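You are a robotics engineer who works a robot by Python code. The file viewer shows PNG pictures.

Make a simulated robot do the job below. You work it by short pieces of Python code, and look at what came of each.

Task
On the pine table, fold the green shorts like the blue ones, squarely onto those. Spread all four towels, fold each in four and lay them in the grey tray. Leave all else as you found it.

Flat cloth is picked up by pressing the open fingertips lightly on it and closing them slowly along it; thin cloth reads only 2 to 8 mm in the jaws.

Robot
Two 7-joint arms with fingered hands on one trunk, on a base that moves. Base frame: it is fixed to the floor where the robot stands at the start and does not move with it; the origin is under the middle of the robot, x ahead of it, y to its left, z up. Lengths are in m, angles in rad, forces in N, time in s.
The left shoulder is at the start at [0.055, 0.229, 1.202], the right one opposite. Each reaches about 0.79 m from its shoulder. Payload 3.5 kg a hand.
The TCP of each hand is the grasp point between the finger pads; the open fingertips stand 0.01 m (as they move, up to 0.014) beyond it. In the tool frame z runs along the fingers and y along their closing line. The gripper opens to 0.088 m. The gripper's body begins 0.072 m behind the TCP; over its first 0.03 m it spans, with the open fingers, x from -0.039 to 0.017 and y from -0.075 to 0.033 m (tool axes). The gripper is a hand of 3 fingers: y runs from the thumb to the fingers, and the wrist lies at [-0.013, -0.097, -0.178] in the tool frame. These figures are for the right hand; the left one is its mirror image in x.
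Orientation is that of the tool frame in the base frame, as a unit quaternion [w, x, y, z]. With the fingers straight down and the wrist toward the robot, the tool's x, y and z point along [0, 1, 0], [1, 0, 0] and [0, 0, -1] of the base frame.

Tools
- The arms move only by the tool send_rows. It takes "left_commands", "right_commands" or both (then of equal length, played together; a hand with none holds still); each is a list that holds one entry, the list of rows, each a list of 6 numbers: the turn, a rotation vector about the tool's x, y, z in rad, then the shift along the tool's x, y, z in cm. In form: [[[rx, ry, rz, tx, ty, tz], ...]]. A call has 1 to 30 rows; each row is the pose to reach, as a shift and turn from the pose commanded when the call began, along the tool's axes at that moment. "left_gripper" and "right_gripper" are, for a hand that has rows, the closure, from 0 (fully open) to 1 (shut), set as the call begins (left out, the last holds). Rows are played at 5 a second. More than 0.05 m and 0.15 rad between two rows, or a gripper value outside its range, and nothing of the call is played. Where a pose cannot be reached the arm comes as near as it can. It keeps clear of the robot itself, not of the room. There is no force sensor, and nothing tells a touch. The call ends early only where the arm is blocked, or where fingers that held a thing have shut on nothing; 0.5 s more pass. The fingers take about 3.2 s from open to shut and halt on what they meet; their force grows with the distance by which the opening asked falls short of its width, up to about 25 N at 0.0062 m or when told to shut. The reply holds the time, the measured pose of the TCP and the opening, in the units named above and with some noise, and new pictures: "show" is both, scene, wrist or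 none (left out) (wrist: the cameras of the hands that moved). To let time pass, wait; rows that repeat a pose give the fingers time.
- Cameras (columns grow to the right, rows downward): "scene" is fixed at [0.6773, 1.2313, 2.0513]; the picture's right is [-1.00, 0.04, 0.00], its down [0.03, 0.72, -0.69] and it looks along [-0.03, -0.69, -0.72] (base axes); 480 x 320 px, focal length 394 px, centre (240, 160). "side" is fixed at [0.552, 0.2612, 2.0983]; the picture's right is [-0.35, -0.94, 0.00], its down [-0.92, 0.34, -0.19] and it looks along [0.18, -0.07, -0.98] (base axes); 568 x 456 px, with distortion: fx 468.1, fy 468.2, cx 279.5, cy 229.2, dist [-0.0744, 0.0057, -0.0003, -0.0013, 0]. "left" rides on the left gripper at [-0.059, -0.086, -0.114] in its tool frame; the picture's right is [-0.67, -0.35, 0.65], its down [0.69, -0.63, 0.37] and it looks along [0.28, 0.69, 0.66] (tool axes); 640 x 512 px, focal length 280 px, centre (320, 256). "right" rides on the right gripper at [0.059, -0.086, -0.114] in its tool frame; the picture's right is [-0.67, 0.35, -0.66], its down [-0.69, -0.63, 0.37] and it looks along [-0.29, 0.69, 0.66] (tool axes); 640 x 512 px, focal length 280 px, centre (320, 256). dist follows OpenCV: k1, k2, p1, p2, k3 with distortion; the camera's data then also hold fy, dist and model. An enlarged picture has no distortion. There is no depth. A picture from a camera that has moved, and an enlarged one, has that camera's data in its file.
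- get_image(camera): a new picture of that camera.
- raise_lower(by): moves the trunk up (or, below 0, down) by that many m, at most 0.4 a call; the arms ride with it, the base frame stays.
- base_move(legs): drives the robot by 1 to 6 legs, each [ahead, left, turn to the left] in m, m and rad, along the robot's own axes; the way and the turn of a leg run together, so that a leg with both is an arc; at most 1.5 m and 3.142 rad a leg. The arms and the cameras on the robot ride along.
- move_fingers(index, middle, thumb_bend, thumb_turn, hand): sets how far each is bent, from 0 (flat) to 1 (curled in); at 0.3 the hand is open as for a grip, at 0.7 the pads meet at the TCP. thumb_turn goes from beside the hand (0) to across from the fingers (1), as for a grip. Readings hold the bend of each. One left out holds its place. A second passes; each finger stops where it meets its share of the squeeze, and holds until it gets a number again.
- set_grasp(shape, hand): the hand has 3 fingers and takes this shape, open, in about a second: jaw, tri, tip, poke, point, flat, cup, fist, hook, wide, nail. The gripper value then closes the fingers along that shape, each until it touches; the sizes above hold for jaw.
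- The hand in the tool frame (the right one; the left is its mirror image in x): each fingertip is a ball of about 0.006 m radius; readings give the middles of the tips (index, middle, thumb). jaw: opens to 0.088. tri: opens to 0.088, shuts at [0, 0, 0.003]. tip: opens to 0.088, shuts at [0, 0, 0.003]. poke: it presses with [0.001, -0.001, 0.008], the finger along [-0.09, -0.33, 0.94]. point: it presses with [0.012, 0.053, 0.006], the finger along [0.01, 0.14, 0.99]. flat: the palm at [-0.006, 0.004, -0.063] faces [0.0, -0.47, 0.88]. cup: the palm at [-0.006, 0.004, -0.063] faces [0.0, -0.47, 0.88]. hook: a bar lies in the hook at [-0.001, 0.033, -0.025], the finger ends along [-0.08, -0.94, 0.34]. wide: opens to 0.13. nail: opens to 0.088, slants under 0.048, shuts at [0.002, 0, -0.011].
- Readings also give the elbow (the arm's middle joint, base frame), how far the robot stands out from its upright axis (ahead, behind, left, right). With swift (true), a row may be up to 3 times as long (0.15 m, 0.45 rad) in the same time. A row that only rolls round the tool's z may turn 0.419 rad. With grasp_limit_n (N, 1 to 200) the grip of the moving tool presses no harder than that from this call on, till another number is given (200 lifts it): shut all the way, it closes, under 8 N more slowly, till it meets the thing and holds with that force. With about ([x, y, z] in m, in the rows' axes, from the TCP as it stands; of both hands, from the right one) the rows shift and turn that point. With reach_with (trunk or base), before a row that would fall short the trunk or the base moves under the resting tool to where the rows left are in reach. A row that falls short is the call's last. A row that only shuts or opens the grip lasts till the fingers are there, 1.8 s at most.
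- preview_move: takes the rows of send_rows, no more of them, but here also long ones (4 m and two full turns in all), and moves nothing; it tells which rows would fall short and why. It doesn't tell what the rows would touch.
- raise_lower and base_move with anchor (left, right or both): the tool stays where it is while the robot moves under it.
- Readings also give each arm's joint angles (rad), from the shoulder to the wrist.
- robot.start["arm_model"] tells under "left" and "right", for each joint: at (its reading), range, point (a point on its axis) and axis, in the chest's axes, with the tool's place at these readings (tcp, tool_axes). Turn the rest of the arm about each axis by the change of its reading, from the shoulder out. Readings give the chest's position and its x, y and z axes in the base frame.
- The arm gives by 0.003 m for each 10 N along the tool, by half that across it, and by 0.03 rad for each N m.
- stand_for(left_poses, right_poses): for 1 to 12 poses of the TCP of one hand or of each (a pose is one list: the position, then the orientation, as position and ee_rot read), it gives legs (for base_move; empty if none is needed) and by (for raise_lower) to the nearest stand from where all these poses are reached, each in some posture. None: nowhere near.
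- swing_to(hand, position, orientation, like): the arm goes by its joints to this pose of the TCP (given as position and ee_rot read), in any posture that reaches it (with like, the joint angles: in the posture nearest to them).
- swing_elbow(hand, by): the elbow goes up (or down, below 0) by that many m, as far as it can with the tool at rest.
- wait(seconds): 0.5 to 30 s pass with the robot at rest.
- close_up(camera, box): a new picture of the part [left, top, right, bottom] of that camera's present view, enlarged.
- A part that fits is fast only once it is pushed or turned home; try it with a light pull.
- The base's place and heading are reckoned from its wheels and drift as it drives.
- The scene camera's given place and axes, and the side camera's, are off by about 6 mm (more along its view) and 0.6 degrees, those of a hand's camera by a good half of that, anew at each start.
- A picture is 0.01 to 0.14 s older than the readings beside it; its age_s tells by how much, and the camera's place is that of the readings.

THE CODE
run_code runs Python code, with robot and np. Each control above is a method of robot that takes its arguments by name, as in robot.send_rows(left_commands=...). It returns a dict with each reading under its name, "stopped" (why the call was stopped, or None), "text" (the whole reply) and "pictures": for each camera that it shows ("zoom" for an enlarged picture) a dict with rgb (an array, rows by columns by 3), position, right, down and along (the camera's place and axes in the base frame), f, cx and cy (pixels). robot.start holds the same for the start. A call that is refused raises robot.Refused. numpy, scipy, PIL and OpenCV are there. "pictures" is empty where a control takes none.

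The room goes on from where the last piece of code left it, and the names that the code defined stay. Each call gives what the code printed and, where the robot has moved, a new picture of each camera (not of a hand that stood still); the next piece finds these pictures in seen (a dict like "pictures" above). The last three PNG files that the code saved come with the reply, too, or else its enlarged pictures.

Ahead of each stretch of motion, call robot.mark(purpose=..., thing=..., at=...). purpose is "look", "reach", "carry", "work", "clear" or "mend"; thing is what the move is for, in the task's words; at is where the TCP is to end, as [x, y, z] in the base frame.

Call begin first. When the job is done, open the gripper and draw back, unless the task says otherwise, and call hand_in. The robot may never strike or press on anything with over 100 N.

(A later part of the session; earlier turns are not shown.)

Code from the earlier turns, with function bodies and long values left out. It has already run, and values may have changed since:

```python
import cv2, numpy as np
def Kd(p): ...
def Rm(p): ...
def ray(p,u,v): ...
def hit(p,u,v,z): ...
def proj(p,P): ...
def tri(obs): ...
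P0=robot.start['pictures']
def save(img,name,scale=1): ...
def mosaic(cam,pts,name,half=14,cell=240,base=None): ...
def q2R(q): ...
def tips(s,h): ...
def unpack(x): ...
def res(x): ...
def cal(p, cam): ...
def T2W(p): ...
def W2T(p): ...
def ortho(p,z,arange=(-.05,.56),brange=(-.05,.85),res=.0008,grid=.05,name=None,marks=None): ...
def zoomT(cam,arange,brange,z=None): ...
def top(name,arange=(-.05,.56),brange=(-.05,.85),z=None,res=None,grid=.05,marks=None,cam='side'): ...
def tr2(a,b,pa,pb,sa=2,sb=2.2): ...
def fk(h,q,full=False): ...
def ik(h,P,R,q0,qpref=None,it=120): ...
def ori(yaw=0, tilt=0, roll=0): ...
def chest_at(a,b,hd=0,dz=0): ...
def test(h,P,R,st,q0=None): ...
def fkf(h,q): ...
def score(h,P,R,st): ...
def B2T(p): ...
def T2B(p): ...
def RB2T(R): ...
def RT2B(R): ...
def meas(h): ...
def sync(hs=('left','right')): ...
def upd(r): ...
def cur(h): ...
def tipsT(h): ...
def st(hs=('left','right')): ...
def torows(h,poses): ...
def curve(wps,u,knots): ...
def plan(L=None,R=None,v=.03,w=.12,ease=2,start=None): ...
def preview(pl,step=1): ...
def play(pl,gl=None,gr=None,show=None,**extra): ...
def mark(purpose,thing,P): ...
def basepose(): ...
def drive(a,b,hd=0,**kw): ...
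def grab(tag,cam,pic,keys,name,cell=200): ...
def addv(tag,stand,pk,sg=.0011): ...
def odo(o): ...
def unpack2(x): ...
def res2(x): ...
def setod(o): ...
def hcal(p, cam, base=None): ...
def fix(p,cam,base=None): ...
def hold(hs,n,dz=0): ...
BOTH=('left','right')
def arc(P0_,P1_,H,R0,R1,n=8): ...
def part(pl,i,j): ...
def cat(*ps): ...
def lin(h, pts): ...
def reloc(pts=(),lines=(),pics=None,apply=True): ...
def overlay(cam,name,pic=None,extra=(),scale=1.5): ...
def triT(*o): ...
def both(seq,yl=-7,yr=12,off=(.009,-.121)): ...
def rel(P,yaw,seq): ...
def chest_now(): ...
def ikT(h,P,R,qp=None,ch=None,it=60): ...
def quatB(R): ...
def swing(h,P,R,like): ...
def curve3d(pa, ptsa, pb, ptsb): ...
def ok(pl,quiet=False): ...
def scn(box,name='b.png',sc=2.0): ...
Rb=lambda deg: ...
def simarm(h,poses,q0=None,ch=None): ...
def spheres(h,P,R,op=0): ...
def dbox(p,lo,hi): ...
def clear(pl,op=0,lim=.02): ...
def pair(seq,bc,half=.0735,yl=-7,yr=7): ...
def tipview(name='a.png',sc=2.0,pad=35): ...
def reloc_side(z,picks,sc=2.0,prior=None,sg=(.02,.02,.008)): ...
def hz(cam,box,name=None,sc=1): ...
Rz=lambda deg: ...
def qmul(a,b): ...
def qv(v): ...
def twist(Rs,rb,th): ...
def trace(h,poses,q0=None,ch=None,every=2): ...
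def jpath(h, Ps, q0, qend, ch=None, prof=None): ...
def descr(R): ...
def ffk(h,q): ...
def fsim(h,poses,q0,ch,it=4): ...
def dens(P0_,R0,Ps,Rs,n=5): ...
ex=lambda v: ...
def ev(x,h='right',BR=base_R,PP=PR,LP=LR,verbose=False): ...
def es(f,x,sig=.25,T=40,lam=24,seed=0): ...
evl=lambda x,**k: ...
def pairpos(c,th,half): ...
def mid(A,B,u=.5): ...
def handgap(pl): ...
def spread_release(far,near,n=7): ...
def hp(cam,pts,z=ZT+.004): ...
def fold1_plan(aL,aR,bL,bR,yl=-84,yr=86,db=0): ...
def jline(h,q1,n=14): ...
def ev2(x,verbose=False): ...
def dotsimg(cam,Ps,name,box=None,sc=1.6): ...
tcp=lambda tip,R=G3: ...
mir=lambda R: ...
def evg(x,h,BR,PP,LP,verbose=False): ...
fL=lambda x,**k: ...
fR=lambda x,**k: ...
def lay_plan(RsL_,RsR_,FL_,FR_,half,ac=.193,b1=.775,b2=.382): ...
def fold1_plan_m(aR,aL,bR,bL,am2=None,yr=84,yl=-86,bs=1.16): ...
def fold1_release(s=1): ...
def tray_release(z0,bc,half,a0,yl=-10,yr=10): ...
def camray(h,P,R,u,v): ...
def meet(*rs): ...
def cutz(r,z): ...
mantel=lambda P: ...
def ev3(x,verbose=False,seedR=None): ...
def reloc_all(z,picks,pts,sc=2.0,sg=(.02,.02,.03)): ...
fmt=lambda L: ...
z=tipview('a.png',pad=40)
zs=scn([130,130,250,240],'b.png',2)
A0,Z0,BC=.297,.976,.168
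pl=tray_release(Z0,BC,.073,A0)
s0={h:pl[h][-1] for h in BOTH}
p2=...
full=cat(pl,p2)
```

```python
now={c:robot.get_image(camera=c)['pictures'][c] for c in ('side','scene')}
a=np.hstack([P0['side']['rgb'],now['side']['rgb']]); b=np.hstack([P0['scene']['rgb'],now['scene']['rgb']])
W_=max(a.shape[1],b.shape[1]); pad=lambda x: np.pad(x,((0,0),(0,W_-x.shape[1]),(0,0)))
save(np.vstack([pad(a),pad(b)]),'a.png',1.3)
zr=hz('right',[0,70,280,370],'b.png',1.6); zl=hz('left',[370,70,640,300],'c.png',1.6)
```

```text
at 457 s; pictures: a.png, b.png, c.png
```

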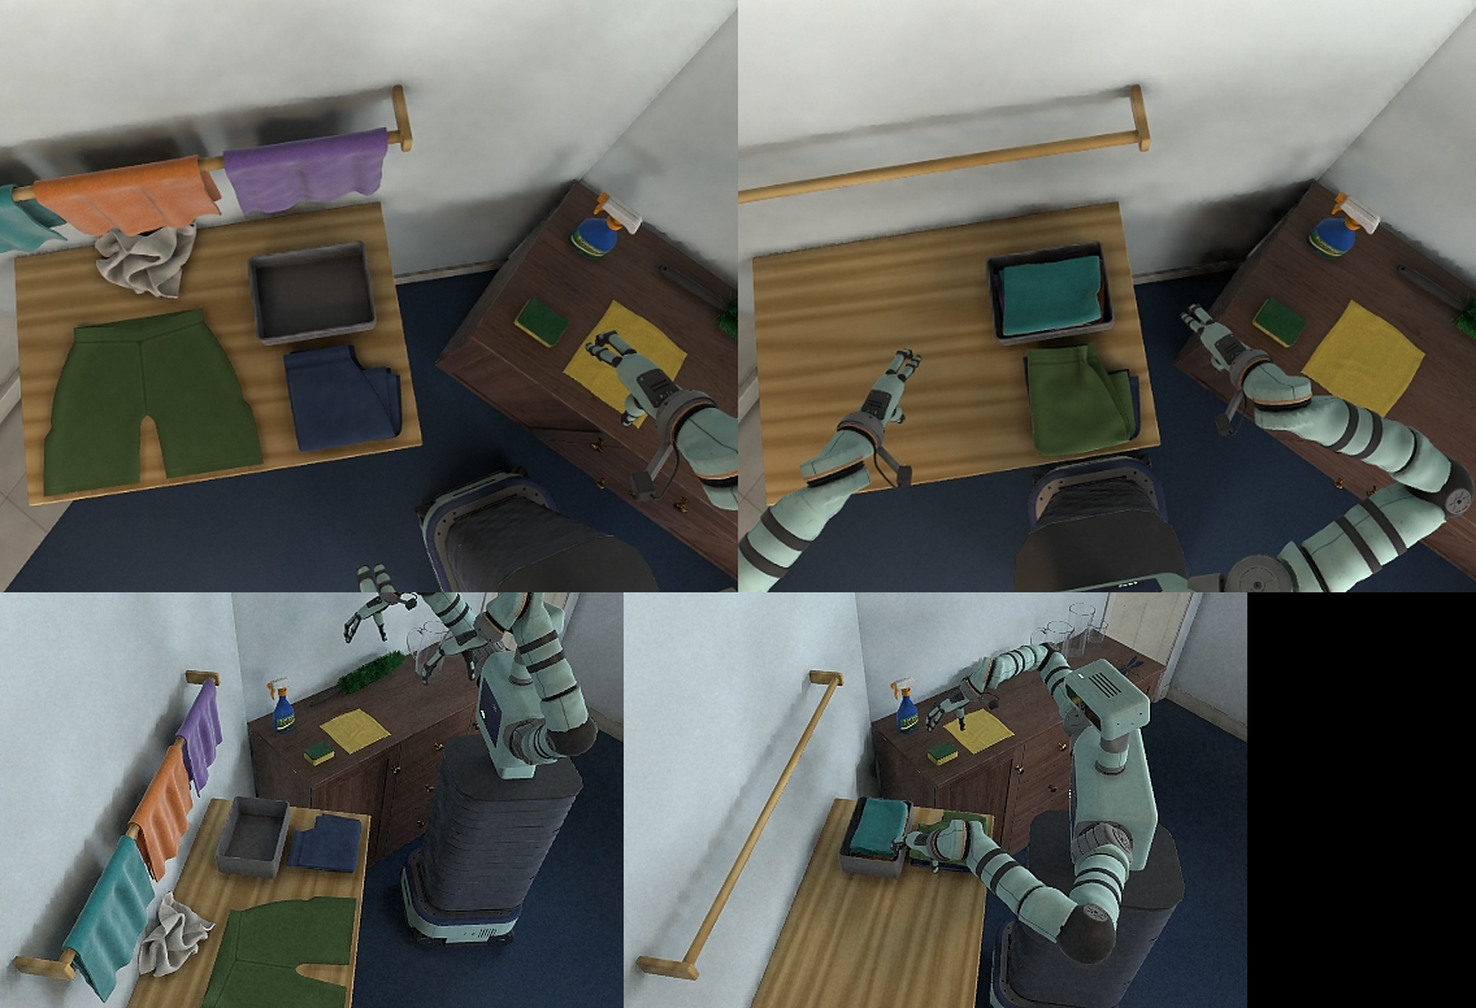

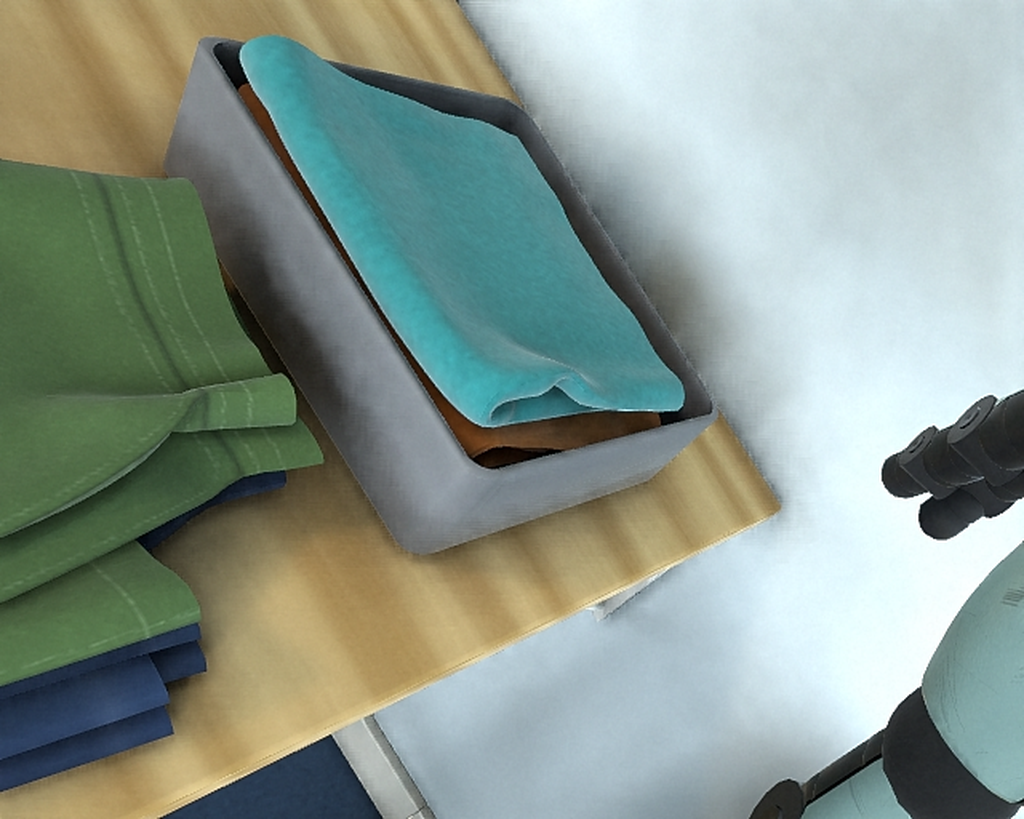

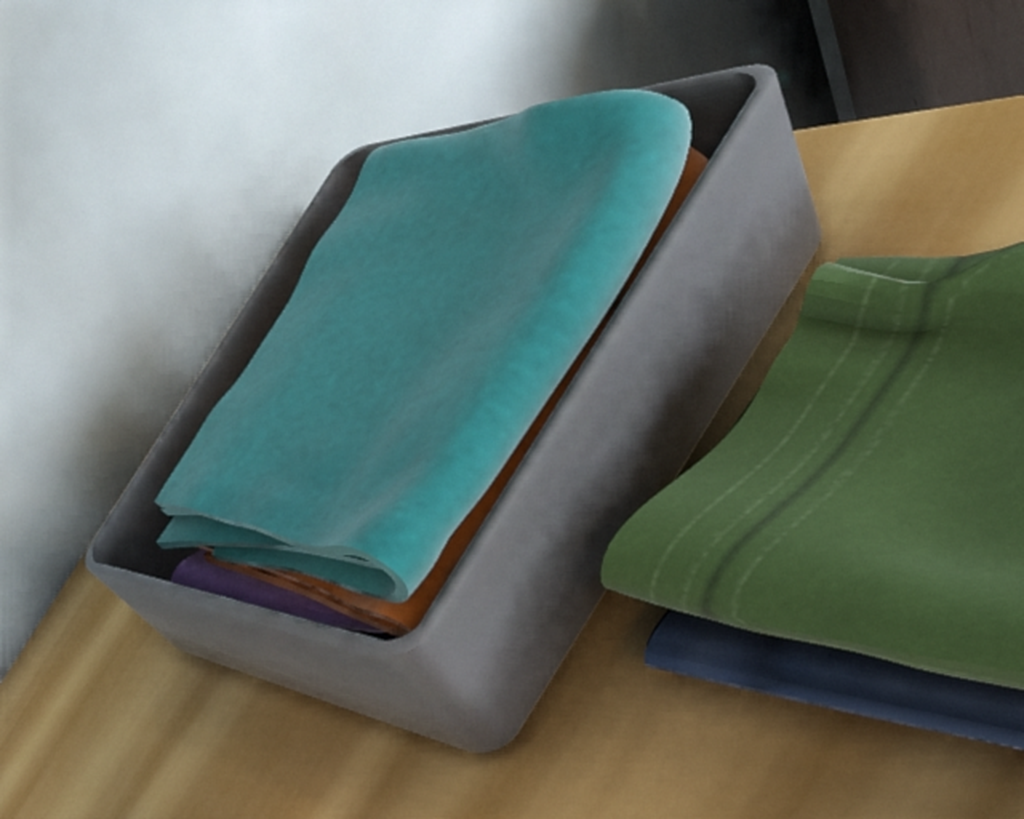

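Request:
hand_in()

```text
Handed in.
```

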